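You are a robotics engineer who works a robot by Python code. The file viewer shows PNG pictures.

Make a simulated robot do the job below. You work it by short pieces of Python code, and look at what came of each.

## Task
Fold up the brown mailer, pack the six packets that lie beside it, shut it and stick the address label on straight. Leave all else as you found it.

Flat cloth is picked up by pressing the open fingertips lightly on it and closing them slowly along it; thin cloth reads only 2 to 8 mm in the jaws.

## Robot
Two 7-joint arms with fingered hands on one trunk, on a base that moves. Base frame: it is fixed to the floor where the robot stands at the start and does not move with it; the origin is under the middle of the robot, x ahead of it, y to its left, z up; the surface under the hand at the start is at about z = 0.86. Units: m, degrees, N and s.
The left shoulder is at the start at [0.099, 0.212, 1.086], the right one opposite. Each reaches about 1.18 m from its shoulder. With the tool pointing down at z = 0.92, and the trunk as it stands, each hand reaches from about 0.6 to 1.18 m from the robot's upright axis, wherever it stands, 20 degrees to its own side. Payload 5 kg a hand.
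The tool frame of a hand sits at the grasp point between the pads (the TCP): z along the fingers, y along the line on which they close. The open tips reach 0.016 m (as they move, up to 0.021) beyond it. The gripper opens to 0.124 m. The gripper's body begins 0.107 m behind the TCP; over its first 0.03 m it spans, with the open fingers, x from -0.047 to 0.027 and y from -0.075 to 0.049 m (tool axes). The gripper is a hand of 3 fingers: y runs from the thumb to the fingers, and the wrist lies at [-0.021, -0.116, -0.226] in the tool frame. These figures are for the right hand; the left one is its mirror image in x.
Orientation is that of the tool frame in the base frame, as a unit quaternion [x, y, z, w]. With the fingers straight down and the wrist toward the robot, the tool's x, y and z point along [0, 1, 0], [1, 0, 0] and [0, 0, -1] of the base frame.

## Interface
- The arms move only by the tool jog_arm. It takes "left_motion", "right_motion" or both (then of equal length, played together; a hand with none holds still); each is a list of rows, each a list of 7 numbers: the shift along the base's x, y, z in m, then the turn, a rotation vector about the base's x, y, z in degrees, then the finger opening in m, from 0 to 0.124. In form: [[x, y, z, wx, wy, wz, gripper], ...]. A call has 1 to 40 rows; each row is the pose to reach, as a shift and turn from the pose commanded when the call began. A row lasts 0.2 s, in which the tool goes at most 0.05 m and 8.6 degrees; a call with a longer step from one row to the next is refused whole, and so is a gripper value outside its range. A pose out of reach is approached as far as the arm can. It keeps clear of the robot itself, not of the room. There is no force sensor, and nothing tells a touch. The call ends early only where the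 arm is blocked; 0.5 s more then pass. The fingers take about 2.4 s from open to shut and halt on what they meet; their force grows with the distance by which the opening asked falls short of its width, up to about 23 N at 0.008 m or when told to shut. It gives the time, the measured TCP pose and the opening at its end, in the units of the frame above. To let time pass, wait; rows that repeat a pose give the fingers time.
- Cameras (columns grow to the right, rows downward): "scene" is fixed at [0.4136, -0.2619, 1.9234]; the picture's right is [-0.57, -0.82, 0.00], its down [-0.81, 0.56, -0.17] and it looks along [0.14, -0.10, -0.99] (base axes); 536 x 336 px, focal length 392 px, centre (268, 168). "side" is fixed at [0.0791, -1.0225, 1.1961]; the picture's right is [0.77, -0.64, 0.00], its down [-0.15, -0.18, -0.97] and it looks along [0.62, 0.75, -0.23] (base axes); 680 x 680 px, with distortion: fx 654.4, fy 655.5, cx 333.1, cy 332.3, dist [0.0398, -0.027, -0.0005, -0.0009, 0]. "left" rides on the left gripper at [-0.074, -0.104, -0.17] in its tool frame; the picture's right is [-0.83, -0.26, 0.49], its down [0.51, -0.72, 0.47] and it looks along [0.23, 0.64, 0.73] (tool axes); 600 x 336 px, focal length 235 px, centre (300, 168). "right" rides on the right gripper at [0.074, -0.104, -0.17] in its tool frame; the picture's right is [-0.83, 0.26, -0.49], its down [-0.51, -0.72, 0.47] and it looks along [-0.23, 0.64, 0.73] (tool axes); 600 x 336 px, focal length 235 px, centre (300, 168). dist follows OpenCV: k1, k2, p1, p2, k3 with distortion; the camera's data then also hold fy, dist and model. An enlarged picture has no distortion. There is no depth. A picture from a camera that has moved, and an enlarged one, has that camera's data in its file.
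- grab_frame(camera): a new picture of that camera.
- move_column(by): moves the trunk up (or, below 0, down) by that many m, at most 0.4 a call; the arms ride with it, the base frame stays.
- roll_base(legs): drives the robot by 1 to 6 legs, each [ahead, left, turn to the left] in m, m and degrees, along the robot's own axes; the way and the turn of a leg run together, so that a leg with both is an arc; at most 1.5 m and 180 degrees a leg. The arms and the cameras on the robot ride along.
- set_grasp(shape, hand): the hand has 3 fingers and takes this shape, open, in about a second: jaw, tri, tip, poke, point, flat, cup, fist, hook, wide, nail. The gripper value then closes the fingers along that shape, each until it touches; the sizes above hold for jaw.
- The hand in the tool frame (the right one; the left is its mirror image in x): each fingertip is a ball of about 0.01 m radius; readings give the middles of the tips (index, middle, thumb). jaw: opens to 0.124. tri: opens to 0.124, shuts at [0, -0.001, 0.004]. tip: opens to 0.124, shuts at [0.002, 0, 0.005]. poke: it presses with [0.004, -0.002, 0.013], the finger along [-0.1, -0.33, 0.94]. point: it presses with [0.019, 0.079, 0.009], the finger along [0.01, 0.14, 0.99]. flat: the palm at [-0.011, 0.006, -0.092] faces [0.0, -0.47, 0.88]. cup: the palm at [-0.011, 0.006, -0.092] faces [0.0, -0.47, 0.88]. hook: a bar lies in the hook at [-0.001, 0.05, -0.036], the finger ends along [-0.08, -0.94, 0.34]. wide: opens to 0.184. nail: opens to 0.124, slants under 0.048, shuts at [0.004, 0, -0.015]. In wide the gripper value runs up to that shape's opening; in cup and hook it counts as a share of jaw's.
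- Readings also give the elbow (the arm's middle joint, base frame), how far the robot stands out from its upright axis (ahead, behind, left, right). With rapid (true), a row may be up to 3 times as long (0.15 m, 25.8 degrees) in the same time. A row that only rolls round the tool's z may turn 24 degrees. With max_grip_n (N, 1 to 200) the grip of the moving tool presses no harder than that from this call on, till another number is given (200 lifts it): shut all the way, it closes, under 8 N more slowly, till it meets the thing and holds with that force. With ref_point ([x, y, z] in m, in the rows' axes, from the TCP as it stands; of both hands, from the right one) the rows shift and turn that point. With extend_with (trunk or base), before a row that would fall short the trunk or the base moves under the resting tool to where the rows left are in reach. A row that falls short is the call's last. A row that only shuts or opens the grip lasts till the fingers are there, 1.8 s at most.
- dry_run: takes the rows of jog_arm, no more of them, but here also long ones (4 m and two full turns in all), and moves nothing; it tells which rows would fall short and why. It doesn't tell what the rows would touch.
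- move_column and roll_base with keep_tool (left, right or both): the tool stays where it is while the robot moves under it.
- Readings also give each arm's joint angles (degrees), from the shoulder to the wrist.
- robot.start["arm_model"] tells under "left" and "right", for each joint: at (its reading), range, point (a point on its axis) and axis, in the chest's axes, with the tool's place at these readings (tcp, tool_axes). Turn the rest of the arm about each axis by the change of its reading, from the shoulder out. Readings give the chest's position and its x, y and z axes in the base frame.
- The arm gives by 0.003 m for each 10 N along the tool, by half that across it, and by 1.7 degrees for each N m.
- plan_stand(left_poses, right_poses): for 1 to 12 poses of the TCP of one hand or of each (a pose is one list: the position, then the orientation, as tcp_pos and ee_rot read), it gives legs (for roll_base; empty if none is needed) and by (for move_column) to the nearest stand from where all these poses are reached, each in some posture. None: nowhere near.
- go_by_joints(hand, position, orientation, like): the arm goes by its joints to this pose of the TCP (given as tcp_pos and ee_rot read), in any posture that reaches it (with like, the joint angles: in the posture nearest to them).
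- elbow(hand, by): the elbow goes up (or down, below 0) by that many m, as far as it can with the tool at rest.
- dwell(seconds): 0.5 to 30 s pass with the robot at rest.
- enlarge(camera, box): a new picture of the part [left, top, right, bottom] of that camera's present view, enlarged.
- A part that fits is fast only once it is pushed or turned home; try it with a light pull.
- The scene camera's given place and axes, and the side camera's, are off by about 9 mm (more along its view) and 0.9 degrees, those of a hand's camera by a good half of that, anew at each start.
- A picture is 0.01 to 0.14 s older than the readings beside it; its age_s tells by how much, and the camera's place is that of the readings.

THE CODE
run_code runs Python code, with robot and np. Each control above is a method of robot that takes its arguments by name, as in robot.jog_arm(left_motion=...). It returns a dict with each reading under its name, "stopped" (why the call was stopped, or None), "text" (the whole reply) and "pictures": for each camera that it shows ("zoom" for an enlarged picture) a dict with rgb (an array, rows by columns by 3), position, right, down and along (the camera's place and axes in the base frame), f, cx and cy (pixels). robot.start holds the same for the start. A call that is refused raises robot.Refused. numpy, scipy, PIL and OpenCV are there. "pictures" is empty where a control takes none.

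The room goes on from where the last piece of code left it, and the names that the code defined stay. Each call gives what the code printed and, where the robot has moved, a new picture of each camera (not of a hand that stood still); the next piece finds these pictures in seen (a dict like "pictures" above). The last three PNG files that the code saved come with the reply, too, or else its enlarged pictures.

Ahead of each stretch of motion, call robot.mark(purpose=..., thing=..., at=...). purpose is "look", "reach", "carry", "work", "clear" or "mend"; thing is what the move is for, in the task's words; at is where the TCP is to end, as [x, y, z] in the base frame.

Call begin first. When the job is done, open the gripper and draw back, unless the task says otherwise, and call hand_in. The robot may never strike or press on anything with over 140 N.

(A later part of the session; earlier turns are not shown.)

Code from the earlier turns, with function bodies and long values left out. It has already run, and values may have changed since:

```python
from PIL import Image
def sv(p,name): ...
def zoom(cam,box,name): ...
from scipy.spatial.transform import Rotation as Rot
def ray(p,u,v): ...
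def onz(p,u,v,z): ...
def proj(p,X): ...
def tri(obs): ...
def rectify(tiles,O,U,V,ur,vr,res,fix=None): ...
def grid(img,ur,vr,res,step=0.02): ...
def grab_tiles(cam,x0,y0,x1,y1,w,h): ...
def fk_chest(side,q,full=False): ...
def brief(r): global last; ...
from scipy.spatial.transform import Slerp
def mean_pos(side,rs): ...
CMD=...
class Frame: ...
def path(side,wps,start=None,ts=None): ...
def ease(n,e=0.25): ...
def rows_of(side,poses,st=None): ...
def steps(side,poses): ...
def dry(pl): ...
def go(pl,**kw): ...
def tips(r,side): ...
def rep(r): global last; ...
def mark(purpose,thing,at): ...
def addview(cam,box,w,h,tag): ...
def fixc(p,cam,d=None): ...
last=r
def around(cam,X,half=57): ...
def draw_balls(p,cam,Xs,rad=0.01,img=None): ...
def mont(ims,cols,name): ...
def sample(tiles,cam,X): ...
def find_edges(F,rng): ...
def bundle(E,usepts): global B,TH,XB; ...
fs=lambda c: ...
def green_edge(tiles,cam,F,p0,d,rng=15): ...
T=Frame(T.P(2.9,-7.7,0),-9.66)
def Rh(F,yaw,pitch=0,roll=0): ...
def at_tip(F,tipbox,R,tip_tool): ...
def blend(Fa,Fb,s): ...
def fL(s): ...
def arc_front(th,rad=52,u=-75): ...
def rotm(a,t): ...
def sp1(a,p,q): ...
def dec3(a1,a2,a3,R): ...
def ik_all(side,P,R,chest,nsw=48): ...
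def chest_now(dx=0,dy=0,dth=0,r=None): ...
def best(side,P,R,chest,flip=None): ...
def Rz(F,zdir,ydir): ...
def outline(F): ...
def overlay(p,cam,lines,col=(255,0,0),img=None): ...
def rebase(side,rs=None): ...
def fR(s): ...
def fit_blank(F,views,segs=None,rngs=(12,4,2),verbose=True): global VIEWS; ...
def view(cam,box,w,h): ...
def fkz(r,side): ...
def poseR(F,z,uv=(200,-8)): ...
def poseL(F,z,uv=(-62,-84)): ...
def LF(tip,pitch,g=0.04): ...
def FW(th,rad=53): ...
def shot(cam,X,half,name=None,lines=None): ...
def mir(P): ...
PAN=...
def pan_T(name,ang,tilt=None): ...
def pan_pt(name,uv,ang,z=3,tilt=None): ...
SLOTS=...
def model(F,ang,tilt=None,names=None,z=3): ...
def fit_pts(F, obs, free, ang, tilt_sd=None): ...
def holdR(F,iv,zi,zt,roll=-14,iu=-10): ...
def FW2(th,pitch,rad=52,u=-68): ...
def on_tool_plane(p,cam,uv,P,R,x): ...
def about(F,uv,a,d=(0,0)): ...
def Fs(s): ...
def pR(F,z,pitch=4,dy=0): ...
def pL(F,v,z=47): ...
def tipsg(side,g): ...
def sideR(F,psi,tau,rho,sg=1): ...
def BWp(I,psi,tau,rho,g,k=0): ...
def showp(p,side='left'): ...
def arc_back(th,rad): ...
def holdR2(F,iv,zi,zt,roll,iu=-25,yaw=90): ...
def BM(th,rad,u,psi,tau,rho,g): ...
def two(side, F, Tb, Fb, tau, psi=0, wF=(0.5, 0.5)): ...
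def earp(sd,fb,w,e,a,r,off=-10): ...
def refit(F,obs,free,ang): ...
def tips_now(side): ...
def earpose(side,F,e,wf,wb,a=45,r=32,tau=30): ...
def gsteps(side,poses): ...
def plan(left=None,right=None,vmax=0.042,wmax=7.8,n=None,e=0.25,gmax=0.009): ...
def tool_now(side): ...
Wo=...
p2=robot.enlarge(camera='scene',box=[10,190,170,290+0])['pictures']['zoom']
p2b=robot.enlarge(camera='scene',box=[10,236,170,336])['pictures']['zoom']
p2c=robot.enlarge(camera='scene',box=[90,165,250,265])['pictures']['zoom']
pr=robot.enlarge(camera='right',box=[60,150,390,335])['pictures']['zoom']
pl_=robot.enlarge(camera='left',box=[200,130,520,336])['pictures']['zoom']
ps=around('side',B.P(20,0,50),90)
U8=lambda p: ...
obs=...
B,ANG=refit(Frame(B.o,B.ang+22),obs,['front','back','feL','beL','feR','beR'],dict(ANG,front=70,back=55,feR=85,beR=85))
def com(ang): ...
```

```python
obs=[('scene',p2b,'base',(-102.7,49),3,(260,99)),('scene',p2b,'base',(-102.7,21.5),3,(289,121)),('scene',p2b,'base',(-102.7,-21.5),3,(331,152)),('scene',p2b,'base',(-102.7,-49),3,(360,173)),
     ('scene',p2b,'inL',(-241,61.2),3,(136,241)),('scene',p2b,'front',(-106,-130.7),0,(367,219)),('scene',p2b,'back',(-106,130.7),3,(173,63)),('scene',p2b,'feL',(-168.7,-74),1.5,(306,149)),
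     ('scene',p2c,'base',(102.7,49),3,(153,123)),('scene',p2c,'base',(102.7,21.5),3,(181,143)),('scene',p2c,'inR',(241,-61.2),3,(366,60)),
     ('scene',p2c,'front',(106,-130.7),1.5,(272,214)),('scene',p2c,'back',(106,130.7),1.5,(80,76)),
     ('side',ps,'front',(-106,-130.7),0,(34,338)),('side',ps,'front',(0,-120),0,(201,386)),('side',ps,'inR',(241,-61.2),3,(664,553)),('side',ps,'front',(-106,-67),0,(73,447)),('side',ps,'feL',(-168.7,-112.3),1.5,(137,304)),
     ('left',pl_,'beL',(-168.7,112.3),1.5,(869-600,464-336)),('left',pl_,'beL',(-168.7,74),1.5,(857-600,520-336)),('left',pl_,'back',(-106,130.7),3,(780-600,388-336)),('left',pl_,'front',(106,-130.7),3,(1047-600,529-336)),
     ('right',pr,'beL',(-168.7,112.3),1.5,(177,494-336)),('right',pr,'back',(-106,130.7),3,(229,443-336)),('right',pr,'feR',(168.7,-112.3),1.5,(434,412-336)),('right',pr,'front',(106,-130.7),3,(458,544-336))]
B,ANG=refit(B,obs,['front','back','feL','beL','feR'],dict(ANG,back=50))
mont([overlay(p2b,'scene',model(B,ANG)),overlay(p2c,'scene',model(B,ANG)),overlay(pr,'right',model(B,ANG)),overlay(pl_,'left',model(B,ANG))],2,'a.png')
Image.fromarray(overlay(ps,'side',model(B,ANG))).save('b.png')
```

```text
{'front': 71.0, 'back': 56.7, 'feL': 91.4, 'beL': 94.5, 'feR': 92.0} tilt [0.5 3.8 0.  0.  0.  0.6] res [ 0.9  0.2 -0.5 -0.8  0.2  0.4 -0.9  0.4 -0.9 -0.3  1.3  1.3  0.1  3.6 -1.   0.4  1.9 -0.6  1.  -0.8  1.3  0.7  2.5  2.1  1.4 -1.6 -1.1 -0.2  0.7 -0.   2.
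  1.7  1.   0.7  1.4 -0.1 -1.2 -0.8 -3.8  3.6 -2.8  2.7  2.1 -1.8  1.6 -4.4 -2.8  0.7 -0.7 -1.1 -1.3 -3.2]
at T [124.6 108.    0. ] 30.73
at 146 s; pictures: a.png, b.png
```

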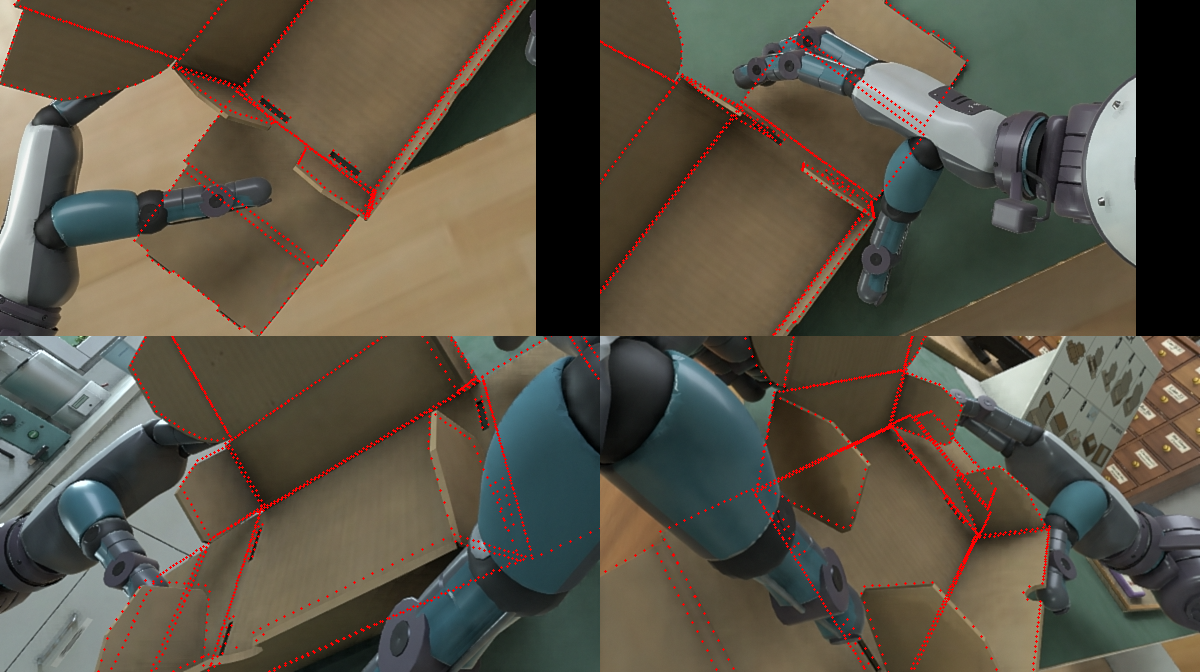

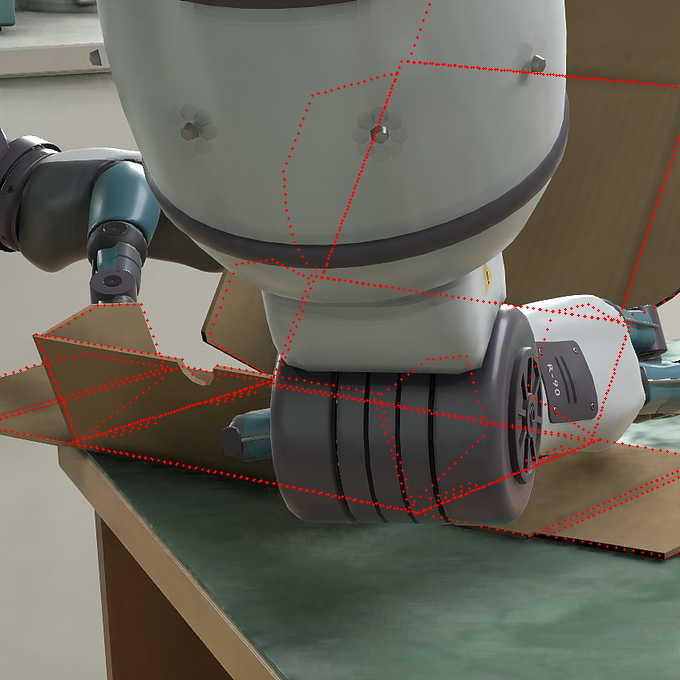

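```python
ANG['beR']=90
c=chest_now()
def straddleR(F,tz=48,fz=40,tv=-78,fv=78,fu=84,tu=57,tau=22): return two('right',F,(tu,tv,tz),(fu,fv,fz),tau,psi=-10)
B2=Frame(T.P(215,95,0),T.ang-22); B3=Frame(T.P(300,130,0),T.ang-10)
for nme,p in (('hold90',holdR2(B,-8,4,9,-9,iu=15)),('hold75',holdR2(B,8,4,9,-6,iu=15,yaw=75)),('straddle',straddleR(B)),('straddle@10',straddleR(Frame(B.o,T.ang+10))),
              ('flap2',(B2.P(190,0,50),B2.R(90,50))),('pinch2',(B2.P(105,0,30),B2.R(90))),('place',(B3.P(0,0,20),B3.R(90))),('pack',(T.P(600,150,20),T.R(45))),('pack2',(T.P(860,240,20),T.R(0))),('label',(T.P(840,50,75),T.R(0,60)))):
    print(nme,'flip',best('right',p[0],p[1],c,True),'| norm',best('right',p[0],p[1],c,False))
for nme,p in (('flap',(B.P(-215,0,50),B.R(-90,60))),('roll',(B.P(-90,0,80),B.R(-90,50))),('pinch',(B.P(-105,0,25),B.R(-90))),('pinch2',(B2.P(-105,0,25),B2.R(-90)))):
    print('L',nme,best('left',p[0],p[1],c,False))
print(last['right_joint angles'],last['left_joint angles'])
```

```text
hold90 flip  6 [-60, 140, 27, 87, -9, 41, 49] el [0.41, -0.28, 1.41] | norm 55 [82, 56, -90, 87, -63, 60, 83] el [0.31, -0.36, 1.23]
hold75 flip  8 [-58, 138, 26, 92, -7, 32, 60] el [0.39, -0.29, 1.42] | norm 52 [80, 59, -88, 92, -68, 53, 99] el [0.29, -0.37, 1.23]
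straddle flip  4 [-62, 143, 7, 92, -103, -59, -91] el [0.42, -0.27, 1.39] | norm 44 [79, 65, -103, 92, 11, 31, 128] el [0.24, -0.4, 1.23]
straddle@10 flip  6 [-60, 140, 4, 107, -75, -60, -112] el [0.4, -0.29, 1.4] | norm 37 [71, 72, -99, 107, -106, -17, -111] el [0.18, -0.43, 1.24]
flap2 flip 15 [-51, 111, -1, 98, 51, 71, 13] el [0.2, -0.43, 1.38] | norm 46 [27, 87, -60, 98, 23, 57, 34] el [0.06, -0.46, 1.29]
pinch2 flip 26 [-40, 118, 12, 115, -37, 10, 111] el [0.24, -0.4, 1.45] | norm 29 [80, 80, -93, 115, 96, -34, -35] el [0.14, -0.45, 1.29]
place flip 18 [-48, 129, 17, 101, -3, 23, 75] el [0.32, -0.35, 1.45] | norm 43 [89, 71, -99, 101, 113, -41, -58] el [0.22, -0.42, 1.28]
pack flip 32 [-34, 111, -2, 85, 1, 27, 81] el [0.19, -0.43, 1.43] | norm 59 [9, 75, -6, 85, 105, -50, -52] el [0.06, -0.44, 1.21]
pack2 flip  3 [-63, 120, -1, 46, -143, -32, -82] el [0.27, -0.4, 1.36] | norm 44 [86, 33, 103, 46, -41, -69, -83] el [0.39, -0.27, 1.21]
label flip 40 [53, 94, -107, 78, 95, 74, 12] el [0.03, -0.46, 1.34] | norm 43 [-23, 44, 40, 78, 1, 34, 54] el [-0.15, -0.33, 1.07]
L flap 36 [41, 55, -66, 108, 13, 30, 33] el [0.18, 0.81, 1.08]
L roll 34 [55, 45, -73, 110, -9, 8, 60] el [0.27, 0.75, 1.07]
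L pinch 34 [64, 33, -70, 110, 57, -60, 0] el [0.36, 0.67, 1.08]
L pinch2 37 [85, 14, -88, 76, 106, -66, -69] el [0.48, 0.52, 1.18]
[-64.0, 128.0, 16.0, 100.5, 83.8, 48.1, 75.4] [33.7, 35.7, -43.0, 104.8, 69.5, -24.8, 44.9]
at 146 s; pictures: none, as the robot has not moved
```

```python
tool_now('left'); tool_now('right')
def earhold(F,g,fu,z,roll=-5,v=0.5):
    R=F.R(90,0.8,roll); t=tipsg('right',g); X=at_tip(F,(fu,0,z),R,t[0]); th=F.inv(X+R.apply(t[2]/1000)); return X+F.V*(v-th[1])/1000,R,g
hE=earhold(B,0.05,87,8.0); showp(hE,'right')
R0r=CMD['right'][1]; Rm=Slerp([0,1],Rot.from_quat([R0r.as_quat(),hE[1].as_quat()]))
WR=[(CMD['right'][0]+B.M@np.array([0.018,-0.010,0.05]),Rm(0.08),0.15),(B.P(130,-8,112),Rm(0.6),0.09),earhold(B,0.05,85,92),earhold(B,0.05,86,35),hE]
L1=two('left',B,(-140,-90,38),(-112,110,20),27,psi=6)
WL=[two('left',B,(-160,-40,45),(-98,118,32),24,psi=17),L1]
pl=plan(right=path('right',WR,ts=[3,10,15,18,21]),left=path('left',WL+[L1],ts=[8,16,21]),gmax=0.0095,e=0.12)
for p in pl['right'][::2]: showp(p,'right')
print()
for p in pl['left'][::4]: showp(p,'left')
dry(pl)
```

```text
[[-7.0, 66.0, 5.0], [15.0, 72.0, 5.0], [-0.0, -72.0, 2.0]] 0.124 [[-75.0, 115.0, 47.0], [-80.0, 124.0, 26.0], [-143.0, -5.0, 45.0]]
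[[9.0, 93.0, -12.0], [-15.0, 95.0, -11.0], [-1.0, -96.0, -13.0]] 0.168 [[133.0, 57.0, 53.0], [141.0, 56.0, 30.0], [61.0, -117.0, 44.0]]
[[87.0, -8.0, 8.0], [87.0, 16.0, 11.0], [158.0, 0.0, 10.0]] wrist [241.   2. 239.]
[[130.0, 56.0, 58.0], [140.0, 53.0, 36.0], [63.0, -117.0, 49.0]] wrist [ 244. -218.  111.]
[[129.0, 50.0, 84.0], [140.0, 48.0, 62.0], [74.0, -120.0, 69.0]] wrist [ 260. -217.  137.]
[[127.0, 45.0, 106.0], [139.0, 45.0, 85.0], [87.0, -119.0, 84.0]] wrist [ 276. -211.  158.]
[[113.0, 42.0, 120.0], [126.0, 46.0, 100.0], [108.0, -110.0, 82.0]] wrist [ 304. -182.  176.]
[[101.0, 39.0, 129.0], [116.0, 47.0, 110.0], [129.0, -94.0, 82.0]] wrist [ 324. -147.  198.]
[[94.0, 35.0, 133.0], [109.0, 47.0, 118.0], [147.0, -76.0, 84.0]] wrist [ 335. -110.  221.]
[[89.0, 28.0, 133.0], [103.0, 45.0, 122.0], [160.0, -56.0, 87.0]] wrist [337. -75. 245.]
[[84.0, 18.0, 127.0], [96.0, 38.0, 120.0], [167.0, -39.0, 91.0]] wrist [326. -46. 269.]
[[81.0, 8.0, 118.0], [89.0, 30.0, 114.0], [167.0, -23.0, 94.0]] wrist [304. -22. 292.]
[[80.0, -1.0, 106.0], [85.0, 23.0, 106.0], [162.0, -9.0, 95.0]] wrist [273.  -5. 310.]
[[85.0, -8.0, 92.0], [85.0, 16.0, 95.0], [156.0, 1.0, 94.0]] wrist [239.   2. 323.]
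[[85.0, -8.0, 66.0], [86.0, 16.0, 69.0], [156.0, 1.0, 68.0]] wrist [240.   2. 297.]
[[86.0, -8.0, 35.0], [86.0, 16.0, 38.0], [157.0, 0.0, 37.0]] wrist [240.   2. 266.]
[[87.0, -8.0, 18.0], [87.0, 16.0, 21.0], [157.0, 1.0, 21.0]] wrist [241.   2. 249.]
[[87.0, -8.0, 9.0], [87.0, 16.0, 12.0], [158.0, 0.0, 12.0]] wrist [241.   2. 240.]

[[-74.0, 120.0, 49.0], [-82.0, 123.0, 25.0], [-144.0, -6.0, 44.0]] wrist [-358.   55.  111.]
[[-83.0, 120.0, 47.0], [-91.0, 123.0, 24.0], [-152.0, -17.0, 45.0]] wrist [-364.   41.  114.]
[[-90.0, 118.0, 45.0], [-99.0, 122.0, 22.0], [-158.0, -31.0, 45.0]] wrist [-367.   23.  115.]
[[-95.0, 116.0, 42.0], [-105.0, 119.0, 20.0], [-159.0, -46.0, 45.0]] wrist [-364.    1.  116.]
[[-97.0, 110.0, 35.0], [-108.0, 113.0, 13.0], [-150.0, -69.0, 40.0]] wrist [-351.  -33.  114.]
[[-103.0, 108.0, 31.0], [-113.0, 109.0, 9.0], [-141.0, -87.0, 37.0]] wrist [-336.  -63.  112.]
[[-107.0, 110.0, 31.0], [-117.0, 110.0, 9.0], [-140.0, -90.0, 38.0]] wrist [-333.  -70.  113.]
[[-107.0, 110.0, 31.0], [-117.0, 110.0, 9.0], [-140.0, -90.0, 38.0]] wrist [-333.  -70.  113.]
30 rows: every row is in reach
left fingertips at the last pose, as now bent (base frame): [[0.637, 0.17, 0.88], [0.639, 0.181, 0.859], [0.501, 0.146, 0.885]]
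right fingertips at the last pose, as now bent (base frame): [[0.604, 0.028, 0.884], [0.626, 0.037, 0.885], [0.681, -0.145, 0.882]]
at 146 s; pictures: scene, side
```

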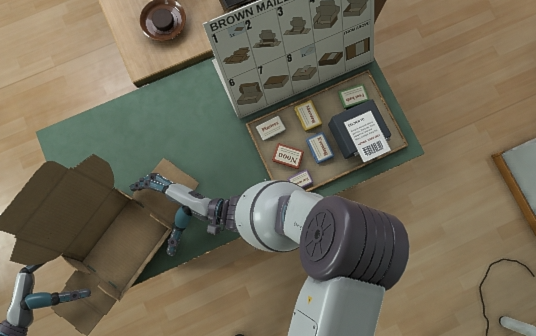

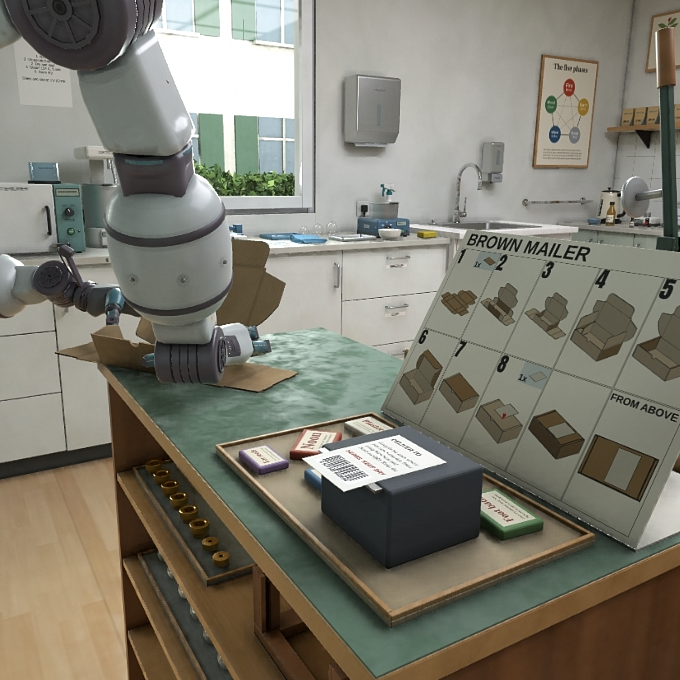

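```python
ps={c:robot.grab_frame(camera=c)['pictures'][c] for c in ['scene','side','left','right']}
from PIL import Image
def up(a,k): return np.array(Image.fromarray(np.asarray(a).astype(np.uint8)).resize((int(a.shape[1]*k),int(a.shape[0]*k)),Image.BICUBIC))
Image.fromarray(up(ps['scene']['rgb'],2)).save('a_scene.png')
Image.fromarray(np.asarray(ps['side']['rgb']).astype(np.uint8)).save('a_side.png')
Image.fromarray(np.vstack([up(ps['left']['rgb'],1.6),up(ps['right']['rgb'],1.6)])).save('a_hands.png')
```

```text
at 146 s; pictures: a_scene.png, a_side.png, a_hands.png
```

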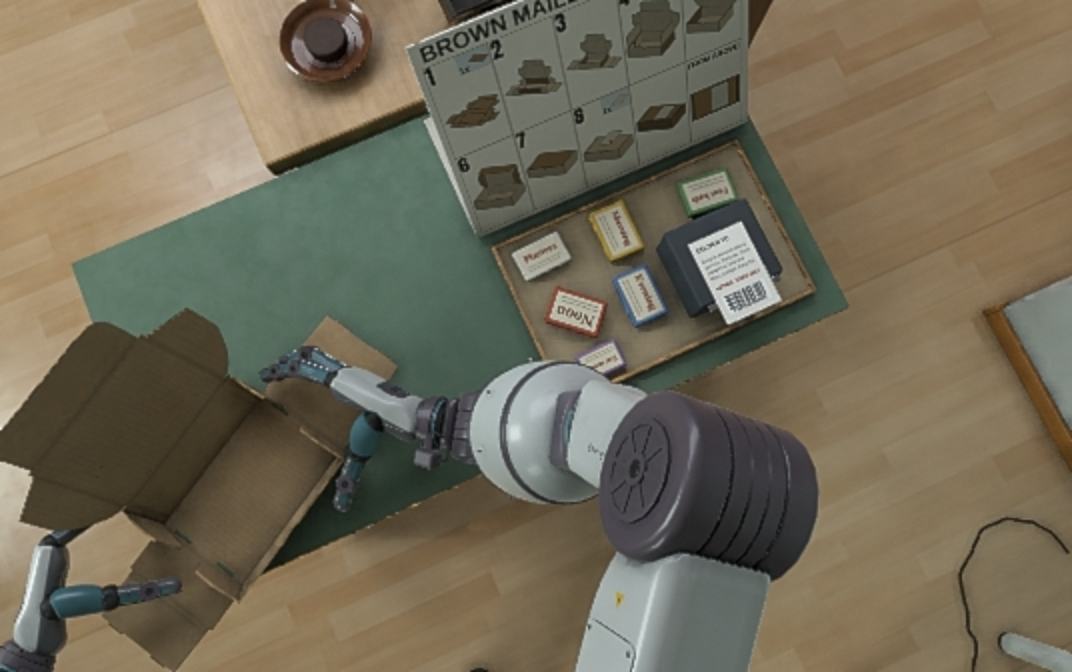

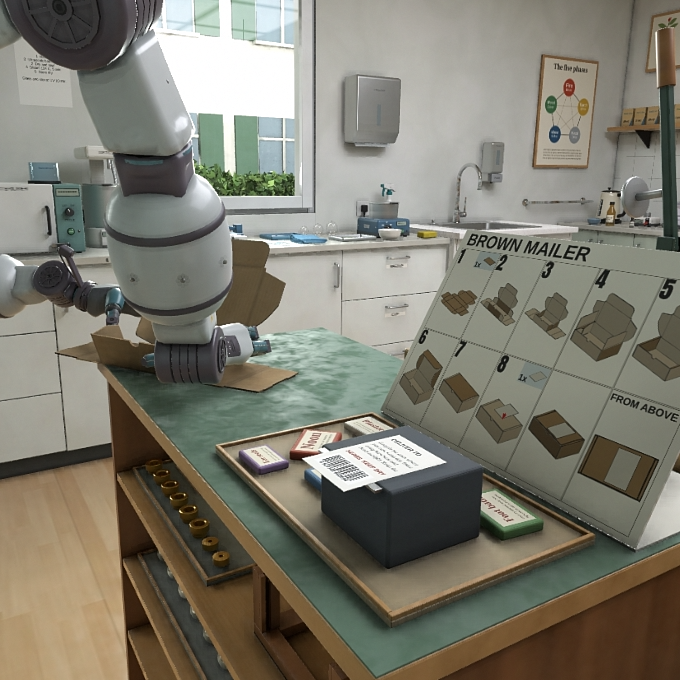

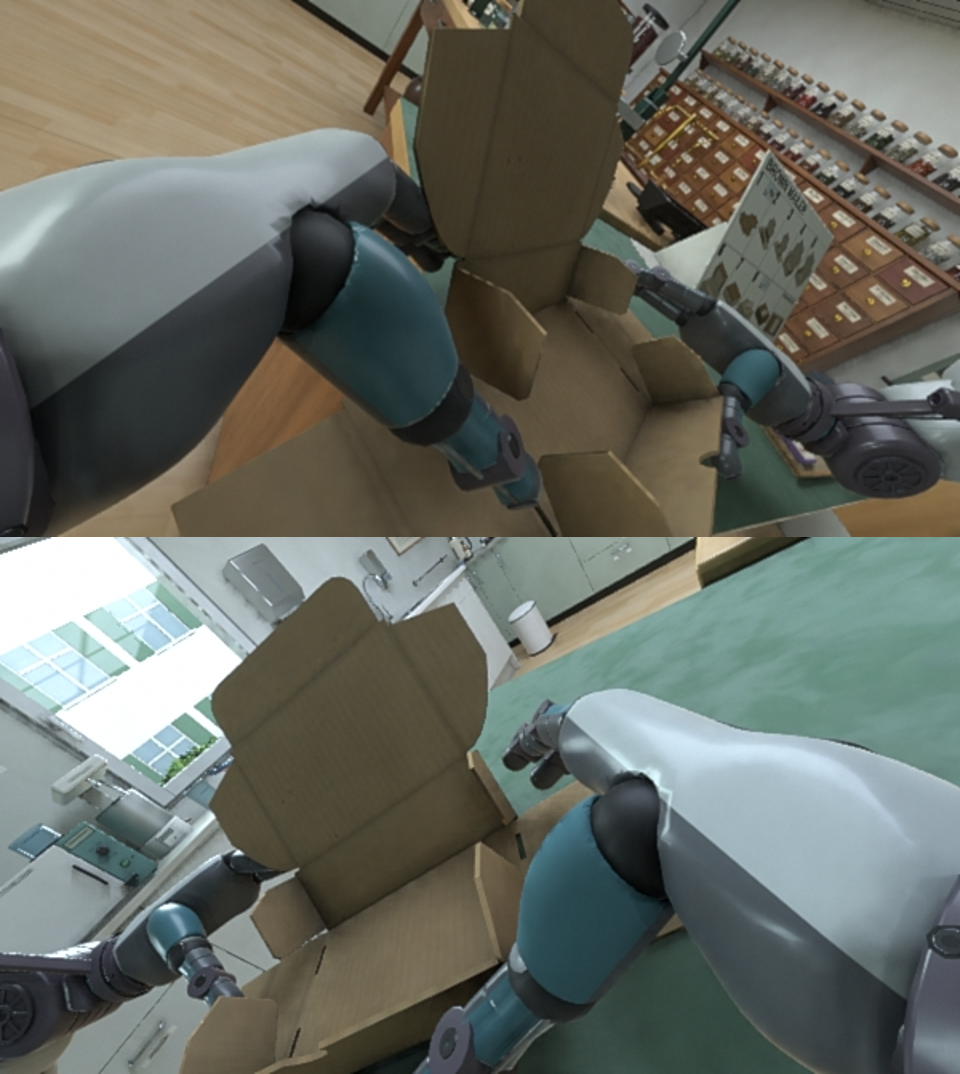

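```python
for k,v in PAN.items(): print(k,v)
print(SLOTS)
for i in range(0,30,2):
    print(i,end=' R '); showp(pl['right'][i],'right'); print('   g',round(pl['right'][i][2],3),end='  L '); showp(pl['left'][i],'left'); print('   g',round(pl['left'][i][2],3))
print('hE'); showp(hE,'right'); print(hE[2], B.M.T@hE[1].as_matrix())
print('L1'); showp(L1,'left'); print(L1[2], B.M.T@L1[1].as_matrix())
print(last['text'])
```

```text
base (None, None, None, [(-109.3, -67), (109.3, -67), (109.3, 67), (-109.3, 67)])
front ('base', (0, -67), (-1, 0), [(-106, -67), (-106, -130.7), (-11, -130.7), (-8, -123), (0, -120), (8, -123), (11, -130.7), (106, -130.7), (106, -67)])
back ('base', (0, 67), (1, 0), [(106, 67), (106, 130.7), (-106, 130.7), (-106, 67)])
lid ('back', (0, 130.7), (1, 0), [(98.3, 130.7), (98.3, 261.5), (-98.3, 261.5), (-98.3, 130.7)])
tuck ('lid', (0, 261.5), (1, 0), [(93.3, 261.5), (93.3, 297), (87, 312), (72, 318.3), (-72, 318.3), (-87, 312), (-93.3, 297), (-93.3, 261.5)])
feR ('front', (106, 0), (0, -1), [(106, -128.3), (144, -125.7), (168.7, -112.3), (168.7, -74), (165, -70.5), (106, -70.5)])
beR ('back', (106, 0), (0, -1), [(106, 70.5), (165, 70.5), (168.7, 74), (168.7, 112.3), (144, 125.7), (106, 128.3)])
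outR ('base', (109.3, 0), (0, -1), [(109.3, -68.3), (172.8, -68.3), (172.8, 68.3), (109.3, 68.3)])
topR ('outR', (172.8, 0), (0, -1), [(172.8, -64.3), (179.2, -64), (179.2, 64), (172.8, 64.3)])
inR ('topR', (179.2, 0), (0, -1), [(179.2, -64), (241, -61.2), (241, -48), (244, -46), (244, -24), (241, -22), (241, 22), (244, 24), (244, 46), (241, 48), (241, 61.2), (179.2, 64)])
dustR ('lid', (98.3, 0), (0, -1), [(98.3, 133.5), (112, 137), (126, 148), (140, 166), (152.2, 188.5), (152.2, 235.5), (98.3, 254.5)])
feL ('front', (-106, 0), (0, 1), [(-106, -70.5), (-165, -70.5), (-168.7, -74), (-168.7, -112.3), (-144, -125.7), (-106, -128.3)])
beL ('back', (-106, 0), (0, 1), [(-106, 128.3), (-144, 125.7), (-168.7, 112.3), (-168.7, 74), (-165, 70.5), (-106, 70.5)])
outL ('base', (-109.3, 0), (0, 1), [(-109.3, 68.3), (-172.8, 68.3), (-172.8, -68.3), (-109.3, -68.3)])
topL ('outL', (-172.8, 0), (0, 1), [(-172.8, 64.3), (-179.2, 64), (-179.2, -64), (-172.8, -64.3)])
inL ('topL', (-179.2, 0), (0, 1), [(-179.2, 64), (-241, 61.2), (-241, 48), (-244, 46), (-244, 24), (-241, 22), (-241, -22), (-244, -24), (-244, -46), (-241, -48), (-241, -61.2), (-179.2, -64)])
dustL ('lid', (-98.3, 0), (0, 1), [(-98.3, 254.5), (-152.2, 235.5), (-152.2, 188.5), (-140, 166), (-126, 148), (-112, 137), (-98.3, 133.5)])
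[[(100.5, 21.5), (105, 21.5), (105, 49), (100.5, 49), (100.5, 21.5)], [(100.5, -21.5), (105, -21.5), (105, -49), (100.5, -49), (100.5, -21.5)], [(-100.5, 21.5), (-105, 21.5), (-105, 49), (-100.5, 49), (-100.5, 21.5)], [(-100.5, -21.5), (-105, -21.5), (-105, -49), (-100.5, -49), (-100.5, -21.5)]]
0 R [[130.0, 56.0, 58.0], [140.0, 53.0, 36.0], [63.0, -117.0, 49.0]] wrist [ 244. -218.  111.]
   g 0.166  L [[-74.0, 120.0, 49.0], [-82.0, 123.0, 25.0], [-144.0, -6.0, 44.0]] wrist [-358.   55.  111.]
   g 0.125
2 R [[129.0, 50.0, 84.0], [140.0, 48.0, 62.0], [74.0, -120.0, 69.0]] wrist [ 260. -217.  137.]
   g 0.159  L [[-78.0, 120.0, 48.0], [-86.0, 123.0, 25.0], [-148.0, -11.0, 45.0]] wrist [-361.   49.  112.]
   g 0.129
4 R [[127.0, 45.0, 106.0], [139.0, 45.0, 85.0], [87.0, -119.0, 84.0]] wrist [ 276. -211.  158.]
   g 0.15  L [[-83.0, 120.0, 47.0], [-91.0, 123.0, 24.0], [-152.0, -17.0, 45.0]] wrist [-364.   41.  114.]
   g 0.134
6 R [[113.0, 42.0, 120.0], [126.0, 46.0, 100.0], [108.0, -110.0, 82.0]] wrist [ 304. -182.  176.]
   g 0.137  L [[-87.0, 119.0, 46.0], [-96.0, 122.0, 23.0], [-156.0, -24.0, 45.0]] wrist [-366.   32.  115.]
   g 0.138
8 R [[101.0, 39.0, 129.0], [116.0, 47.0, 110.0], [129.0, -94.0, 82.0]] wrist [ 324. -147.  198.]
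   g 0.124  L [[-90.0, 118.0, 45.0], [-99.0, 122.0, 22.0], [-158.0, -31.0, 45.0]] wrist [-367.   23.  115.]
   g 0.143
10 R [[94.0, 35.0, 133.0], [109.0, 47.0, 118.0], [147.0, -76.0, 84.0]] wrist [ 335. -110.  221.]
   g 0.111  L [[-92.0, 116.0, 43.0], [-102.0, 120.0, 21.0], [-160.0, -38.0, 45.0]] wrist [-366.   15.  116.]
   g 0.148
12 R [[89.0, 28.0, 133.0], [103.0, 45.0, 122.0], [160.0, -56.0, 87.0]] wrist [337. -75. 245.]
   g 0.099  L [[-95.0, 116.0, 42.0], [-105.0, 119.0, 20.0], [-159.0, -46.0, 45.0]] wrist [-364.    1.  116.]
   g 0.154
14 R [[84.0, 18.0, 127.0], [96.0, 38.0, 120.0], [167.0, -39.0, 91.0]] wrist [326. -46. 269.]
   g 0.086  L [[-97.0, 113.0, 39.0], [-107.0, 117.0, 17.0], [-156.0, -57.0, 43.0]] wrist [-358.  -16.  115.]
   g 0.16
16 R [[81.0, 8.0, 118.0], [89.0, 30.0, 114.0], [167.0, -23.0, 94.0]] wrist [304. -22. 292.]
   g 0.074  L [[-97.0, 110.0, 35.0], [-108.0, 113.0, 13.0], [-150.0, -69.0, 40.0]] wrist [-351.  -33.  114.]
   g 0.167
18 R [[80.0, -1.0, 106.0], [85.0, 23.0, 106.0], [162.0, -9.0, 95.0]] wrist [273.  -5. 310.]
   g 0.062  L [[-99.0, 108.0, 32.0], [-110.0, 110.0, 10.0], [-145.0, -79.0, 38.0]] wrist [-343.  -49.  112.]
   g 0.173
20 R [[85.0, -8.0, 92.0], [85.0, 16.0, 95.0], [156.0, 1.0, 94.0]] wrist [239.   2. 323.]
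   g 0.05  L [[-103.0, 108.0, 31.0], [-113.0, 109.0, 9.0], [-141.0, -87.0, 37.0]] wrist [-336.  -63.  112.]
   g 0.18
22 R [[85.0, -8.0, 66.0], [86.0, 16.0, 69.0], [156.0, 1.0, 68.0]] wrist [240.   2. 297.]
   g 0.05  L [[-107.0, 110.0, 31.0], [-117.0, 110.0, 9.0], [-140.0, -90.0, 38.0]] wrist [-333.  -70.  113.]
   g 0.184
24 R [[86.0, -8.0, 35.0], [86.0, 16.0, 38.0], [157.0, 0.0, 37.0]] wrist [240.   2. 266.]
   g 0.05  L [[-107.0, 110.0, 31.0], [-117.0, 110.0, 9.0], [-140.0, -90.0, 38.0]] wrist [-333.  -70.  113.]
   g 0.184
26 R [[87.0, -8.0, 18.0], [87.0, 16.0, 21.0], [157.0, 1.0, 21.0]] wrist [241.   2. 249.]
   g 0.05  L [[-107.0, 110.0, 31.0], [-117.0, 110.0, 9.0], [-140.0, -90.0, 38.0]] wrist [-333.  -70.  113.]
   g 0.184
28 R [[87.0, -8.0, 9.0], [87.0, 16.0, 12.0], [158.0, 0.0, 12.0]] wrist [241.   2. 240.]
   g 0.05  L [[-107.0, 110.0, 31.0], [-117.0, 110.0, 9.0], [-140.0, -90.0, 38.0]] wrist [-333.  -70.  113.]
   g 0.184
hE
[[87.0, -8.0, 8.0], [87.0, 16.0, 11.0], [158.0, 0.0, 10.0]] wrist [241.   2. 239.]
0.05 [[-0.     -0.9999 -0.014 ]
 [-0.9962 -0.0012  0.0871]
 [-0.0872  0.0139 -0.9961]]
L1
[[-107.0, 110.0, 31.0], [-117.0, 110.0, 9.0], [-140.0, -90.0, 38.0]] wrist [-333.  -70.  113.]
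0.18389671878640315 [[-0.4546  0.1464  0.8786]
 [ 0.0022  0.9866 -0.1632]
 [-0.8907 -0.0722 -0.4488]]
clock: 144.5
left_tcp_pos: [0.62, 0.1859, 0.8998]
left_ee_rot: [0.607, 0.564, -0.419, 0.372]
left_gripper_width: 0.1326
left_shape: wide
left_fingertips: [[-0.0076, 0.0733, 0.0019], [0.0156, 0.073, 0.0044], [0.001, -0.0695, 0.0017]]
left_joint angles: [33.7, 35.7, -43.0, 104.8, 69.5, -24.8, 44.9]
left_elbow: [0.1856, 0.7016, 0.9683]
right_tcp_pos: [0.6121, -0.0328, 0.8978]
right_ee_rot: [0.601, 0.574, 0.407, -0.381]
right_gripper_width: 0.1166
right_shape: wide
right_fingertips: [[0.0076, 0.0713, 0.0026], [-0.0154, 0.0645, 0.0053], [0.0003, -0.0652, 0.0044]]
right_joint angles: [-64.0, 128.0, 16.0, 100.5, 83.8, 48.1, 75.4]
right_elbow: [0.3381, -0.3538, 1.3644]
right joints allow a turn about the tool's z of: [60.0, -20.0]
trunk travel left (down, up): [-0.525, 0.038]
robot x, y, heading: [-0.0009, 0.2271, 0.0]
stands out: [0.72, 0.26, 0.566, 0.675]
chest position: [0.0146, 0.229, 1.3472]
chest axes: [[0.9657, 0.0003, -0.2595], [-0.0003, 1.0, -0.0001], [0.2595, 0.0001, 0.9657]]
at 146 s; pictures: none, as the robot has not moved
```

```python
mark('mend','brown mailer',hE[0]); r=go(pl)
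tool_now('right'); tool_now('left')
def show3(name='a.png',cams=('left','right'),ang=None,F=None,tilt=None,ov=True):
    ims=[]
    for c in cams:
        W,H={'scene':(536,336),'side':(680,680),'left':(600,336),'right':(600,336)}[c]
        p=robot.grab_frame(camera=c)['pictures'][c]
        ims.append(up(p['rgb'],1.6))
    mont(ims,1,name)
p=around('scene',B.P(-20,20,30),110); sv(overlay(p,'scene',model(B,ANG)),'b.png') if False else Image.fromarray(overlay(p,'scene',model(B,ANG))).save('b.png')
```

```text
t 152.5 stopped None
  left tcp [-109.1    7.3   20.3] err [-1.1 -0.2 -1.6] [-0.2 -0.4 -0.2] g 0.1826 q [13.7, 19.4, -28.0, 116.8, 23.3, -39.3, 70.3]
     tips(box) [[-107.4, 110.1, 28.4], [-116.2, 111.1, 7.5], [-142.3, -89.8, 35.1]] tool [[-7.9, 101.0, -19.4], [14.7, 102.2, -18.0], [1.5, -101.8, -19.5]]
  right tcp [121.7   0.5  22.1] err [-0.4  0.3  8.3] [-0.1  0.   0.1] g 0.0497 q [-57.5, 140.8, 26.5, 85.7, -9.2, 47.6, 53.1]
     tips(box) [[87.5, -7.7, 17.1], [87.2, 16.8, 19.2], [157.6, 0.5, 17.7]] tool [[8.5, 34.1, 4.8], [-16.1, 34.4, 4.8], [0.5, -36.0, 3.9]]
[[8.0, 33.0, 5.0], [-17.0, 34.0, 5.0], [-0.0, -36.0, 4.0]] 0.05 [[89.0, -7.0, 9.0], [88.0, 17.0, 11.0], [158.0, 1.0, 10.0]]
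[[-8.0, 101.0, -20.0], [16.0, 102.0, -18.0], [1.0, -102.0, -20.0]] 0.184 [[-107.0, 110.0, 31.0], [-116.0, 111.0, 9.0], [-141.0, -90.0, 38.0]]
at 153 s; pictures: scene, right, left, side, b.png
```

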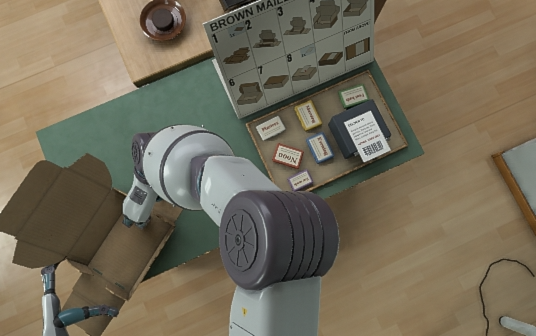

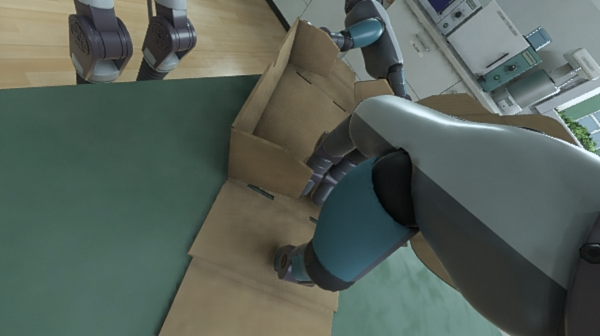

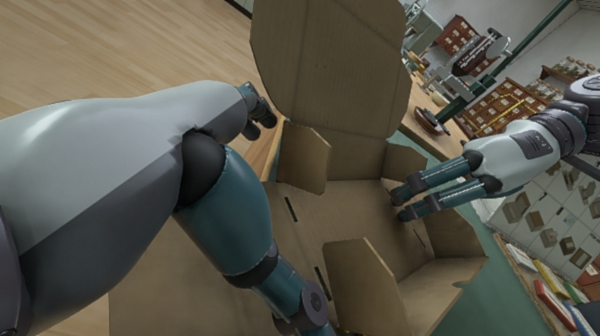

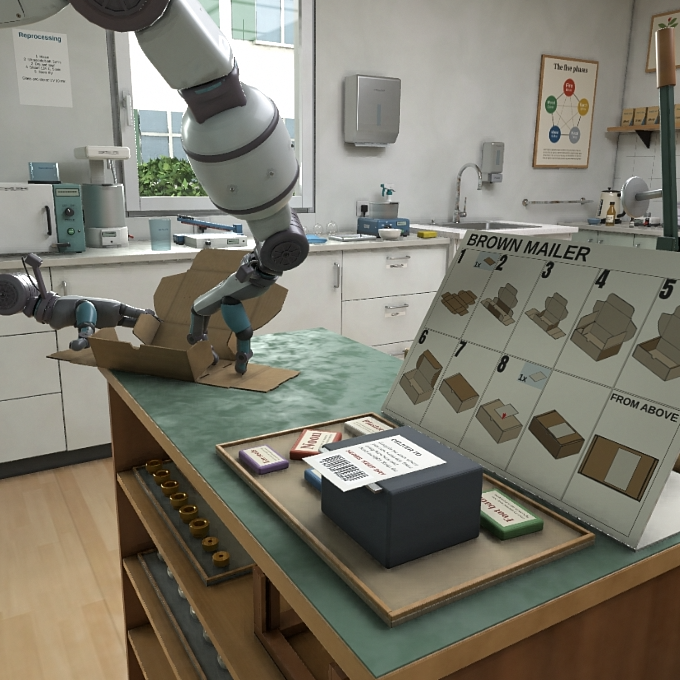

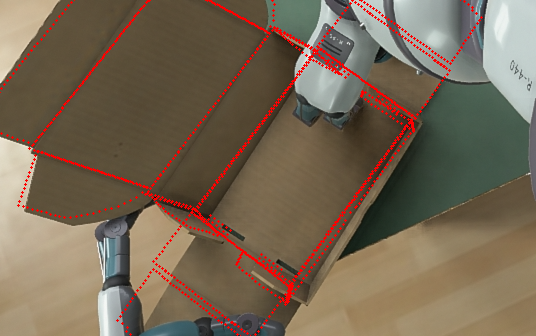

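```python
p1=around('scene',B.P(-90,-10,20),55); p2=around('side',B.P(0,0,30),110); p3=around('right',B.P(60,-30,10),130); p4=around('left',B.P(-10,0,10),160)
mont([U8(p1['rgb']) if False else np.asarray(p1['rgb']).astype(np.uint8),overlay(p1,'scene',model(B,ANG))],1,'a.png')
Image.fromarray(up(overlay(p2,'side',model(B,ANG)),1.4)).save('b.png')
mont([up(overlay(p3,'right',model(B,ANG)),1.6),up(overlay(p4,'left',model(B,ANG)),1.6)],1,'c.png')
```

```text
at 153 s; pictures: a.png, b.png, c.png
```

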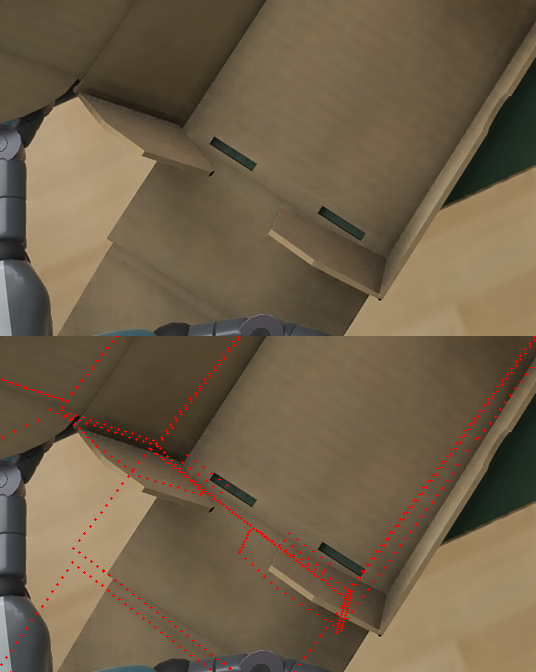

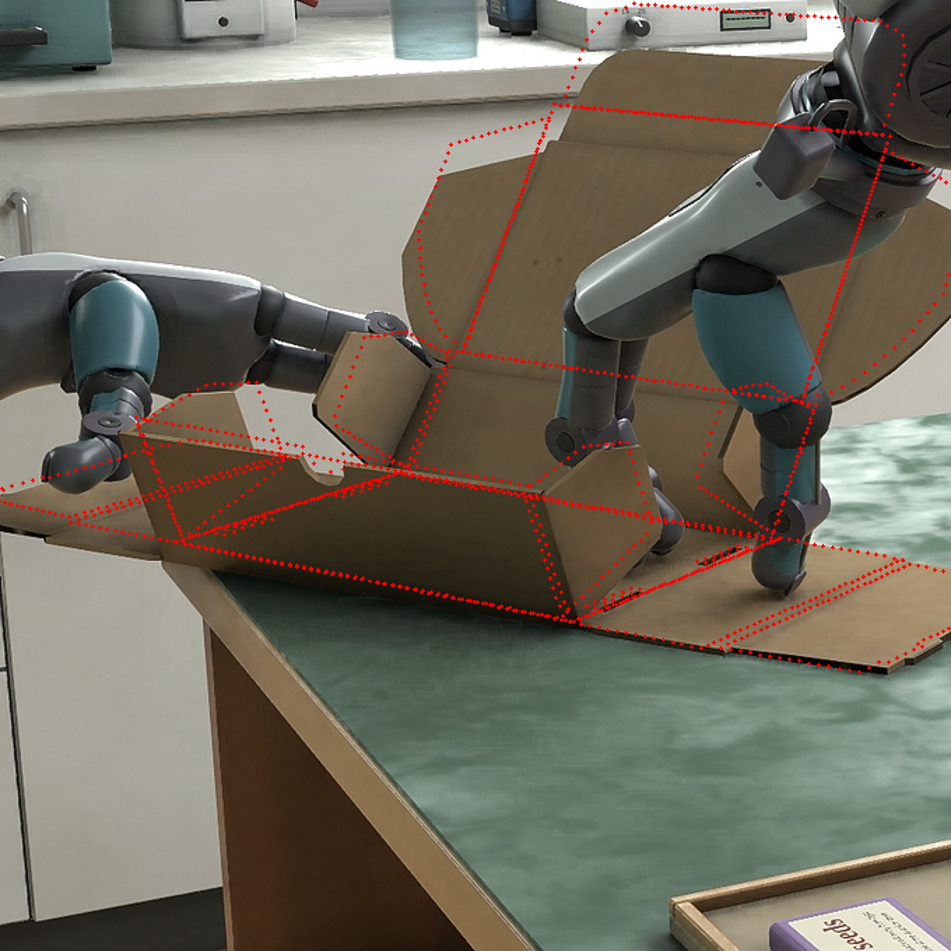

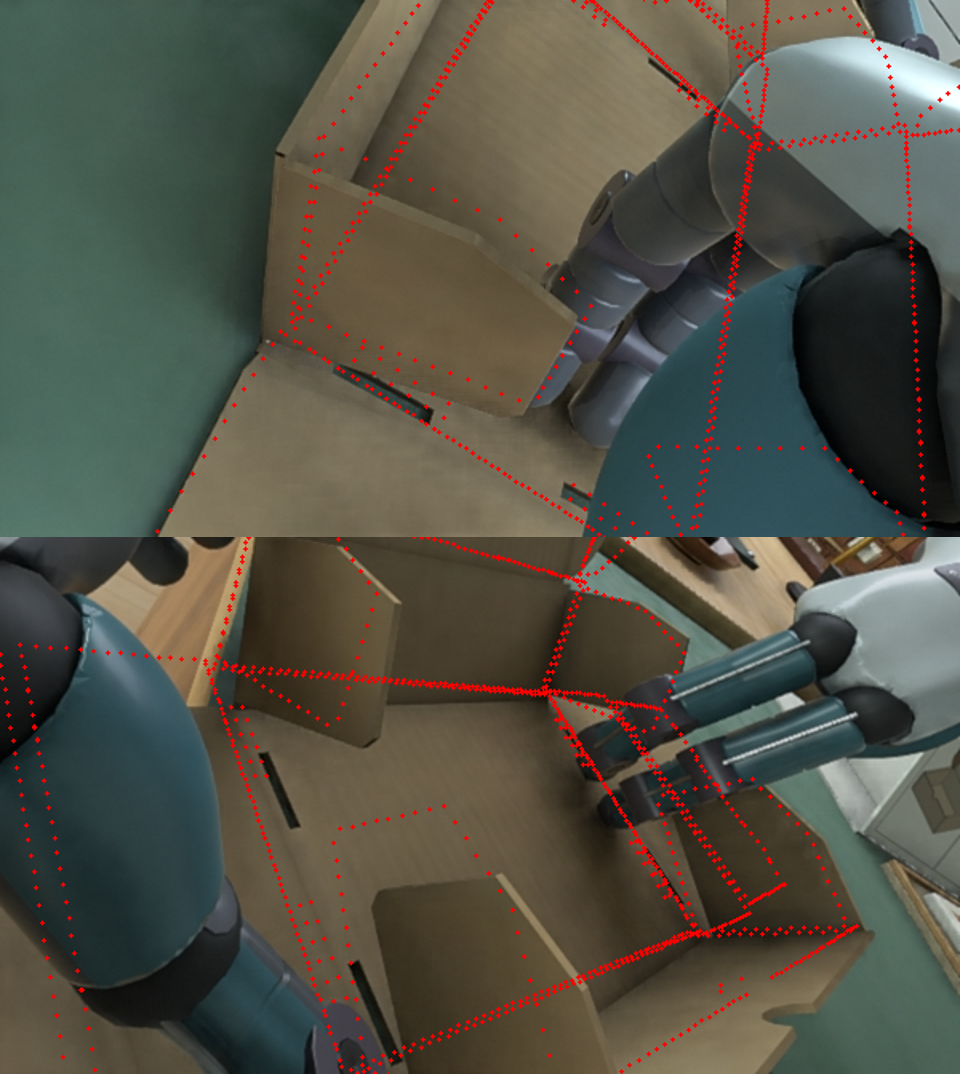

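```python
k=1.6
obs=[('scene',p1,'base',(-102.75,35.25),3,(233.5,154)),('scene',p1,'base',(-102.75,-35.25),3,(341,223.5)),
('right',p3,'base',(102.75,-35.25),3,(384/k,393/k)),
('left',p4,'base',(-102.75,35.25),3,(279/k,(790-537)/k)),('left',p4,'base',(-102.75,-35.25),3,(375/k,(1012-537)/k)),
('right',p3,'front',(106,-130.7),0,(275/k,153/k)),('scene',p1,'front',(-106,-130.7),0,(381,299)),
('side',p2,'front',(-106,-130.7),0,(118/1.4,433/1.4)),
('side',p2,'dustL',(-152.2,235.5),3,(437/1.4,178/1.4)),('side',p2,'dustL',(-98.3,254.5),3,(545/1.4,152/1.4)),
('scene',p1,'back',(-106,130.7),3,(77,93)),
('scene',p1,'beL',(-168.7,74),1.5,(213,172)),('scene',p1,'feL',(-168.7,-112.3),1.5,(272,231))]
B2,A2=refit(B,obs,['front','back','lid','beL','feL'],ANG)
Image.fromarray(up(overlay(p2,'side',model(B2,A2)),1.4)).save('b.png')
mont([up(overlay(p3,'right',model(B2,A2)),1.6),up(overlay(p4,'left',model(B2,A2)),1.6)],1,'c.png')
Image.fromarray(up(overlay(p1,'scene',model(B2,A2)),1.6)).save('a.png')
print(B2.inv(tips(last,'left')).round(1),B2.inv(tips(last,'right')).round(1))
```

```text
{'front': 72.7, 'back': 47.3, 'lid': 0.7, 'beL': 93.5, 'feL': 89.8} tilt [  5.2 -11.4   0.   -0.   -0.    4.1] res [ 1.   0.3  1.4  0.4 -1.1  1.3 -1.9  0.1 -2.2  0.1  0.2  1.1  0.6  0.8 -0.1 -0.3  1.5 -1.  -0.4 -0.1 -0.3  0.1  0.   0.  -0.3 -0.2]
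at T [134.9 100.9   0. ] 34.87
[[-103.6  129.3   28.4]
 [-112.2  131.     7.5]
 [-152.8  -67.5   35.1]] [[ 82.4  -2.2  17.1]
 [ 83.8  22.3  19.2]
 [152.9   0.8  17.7]]
at 153 s; pictures: b.png, c.png, a.png
```

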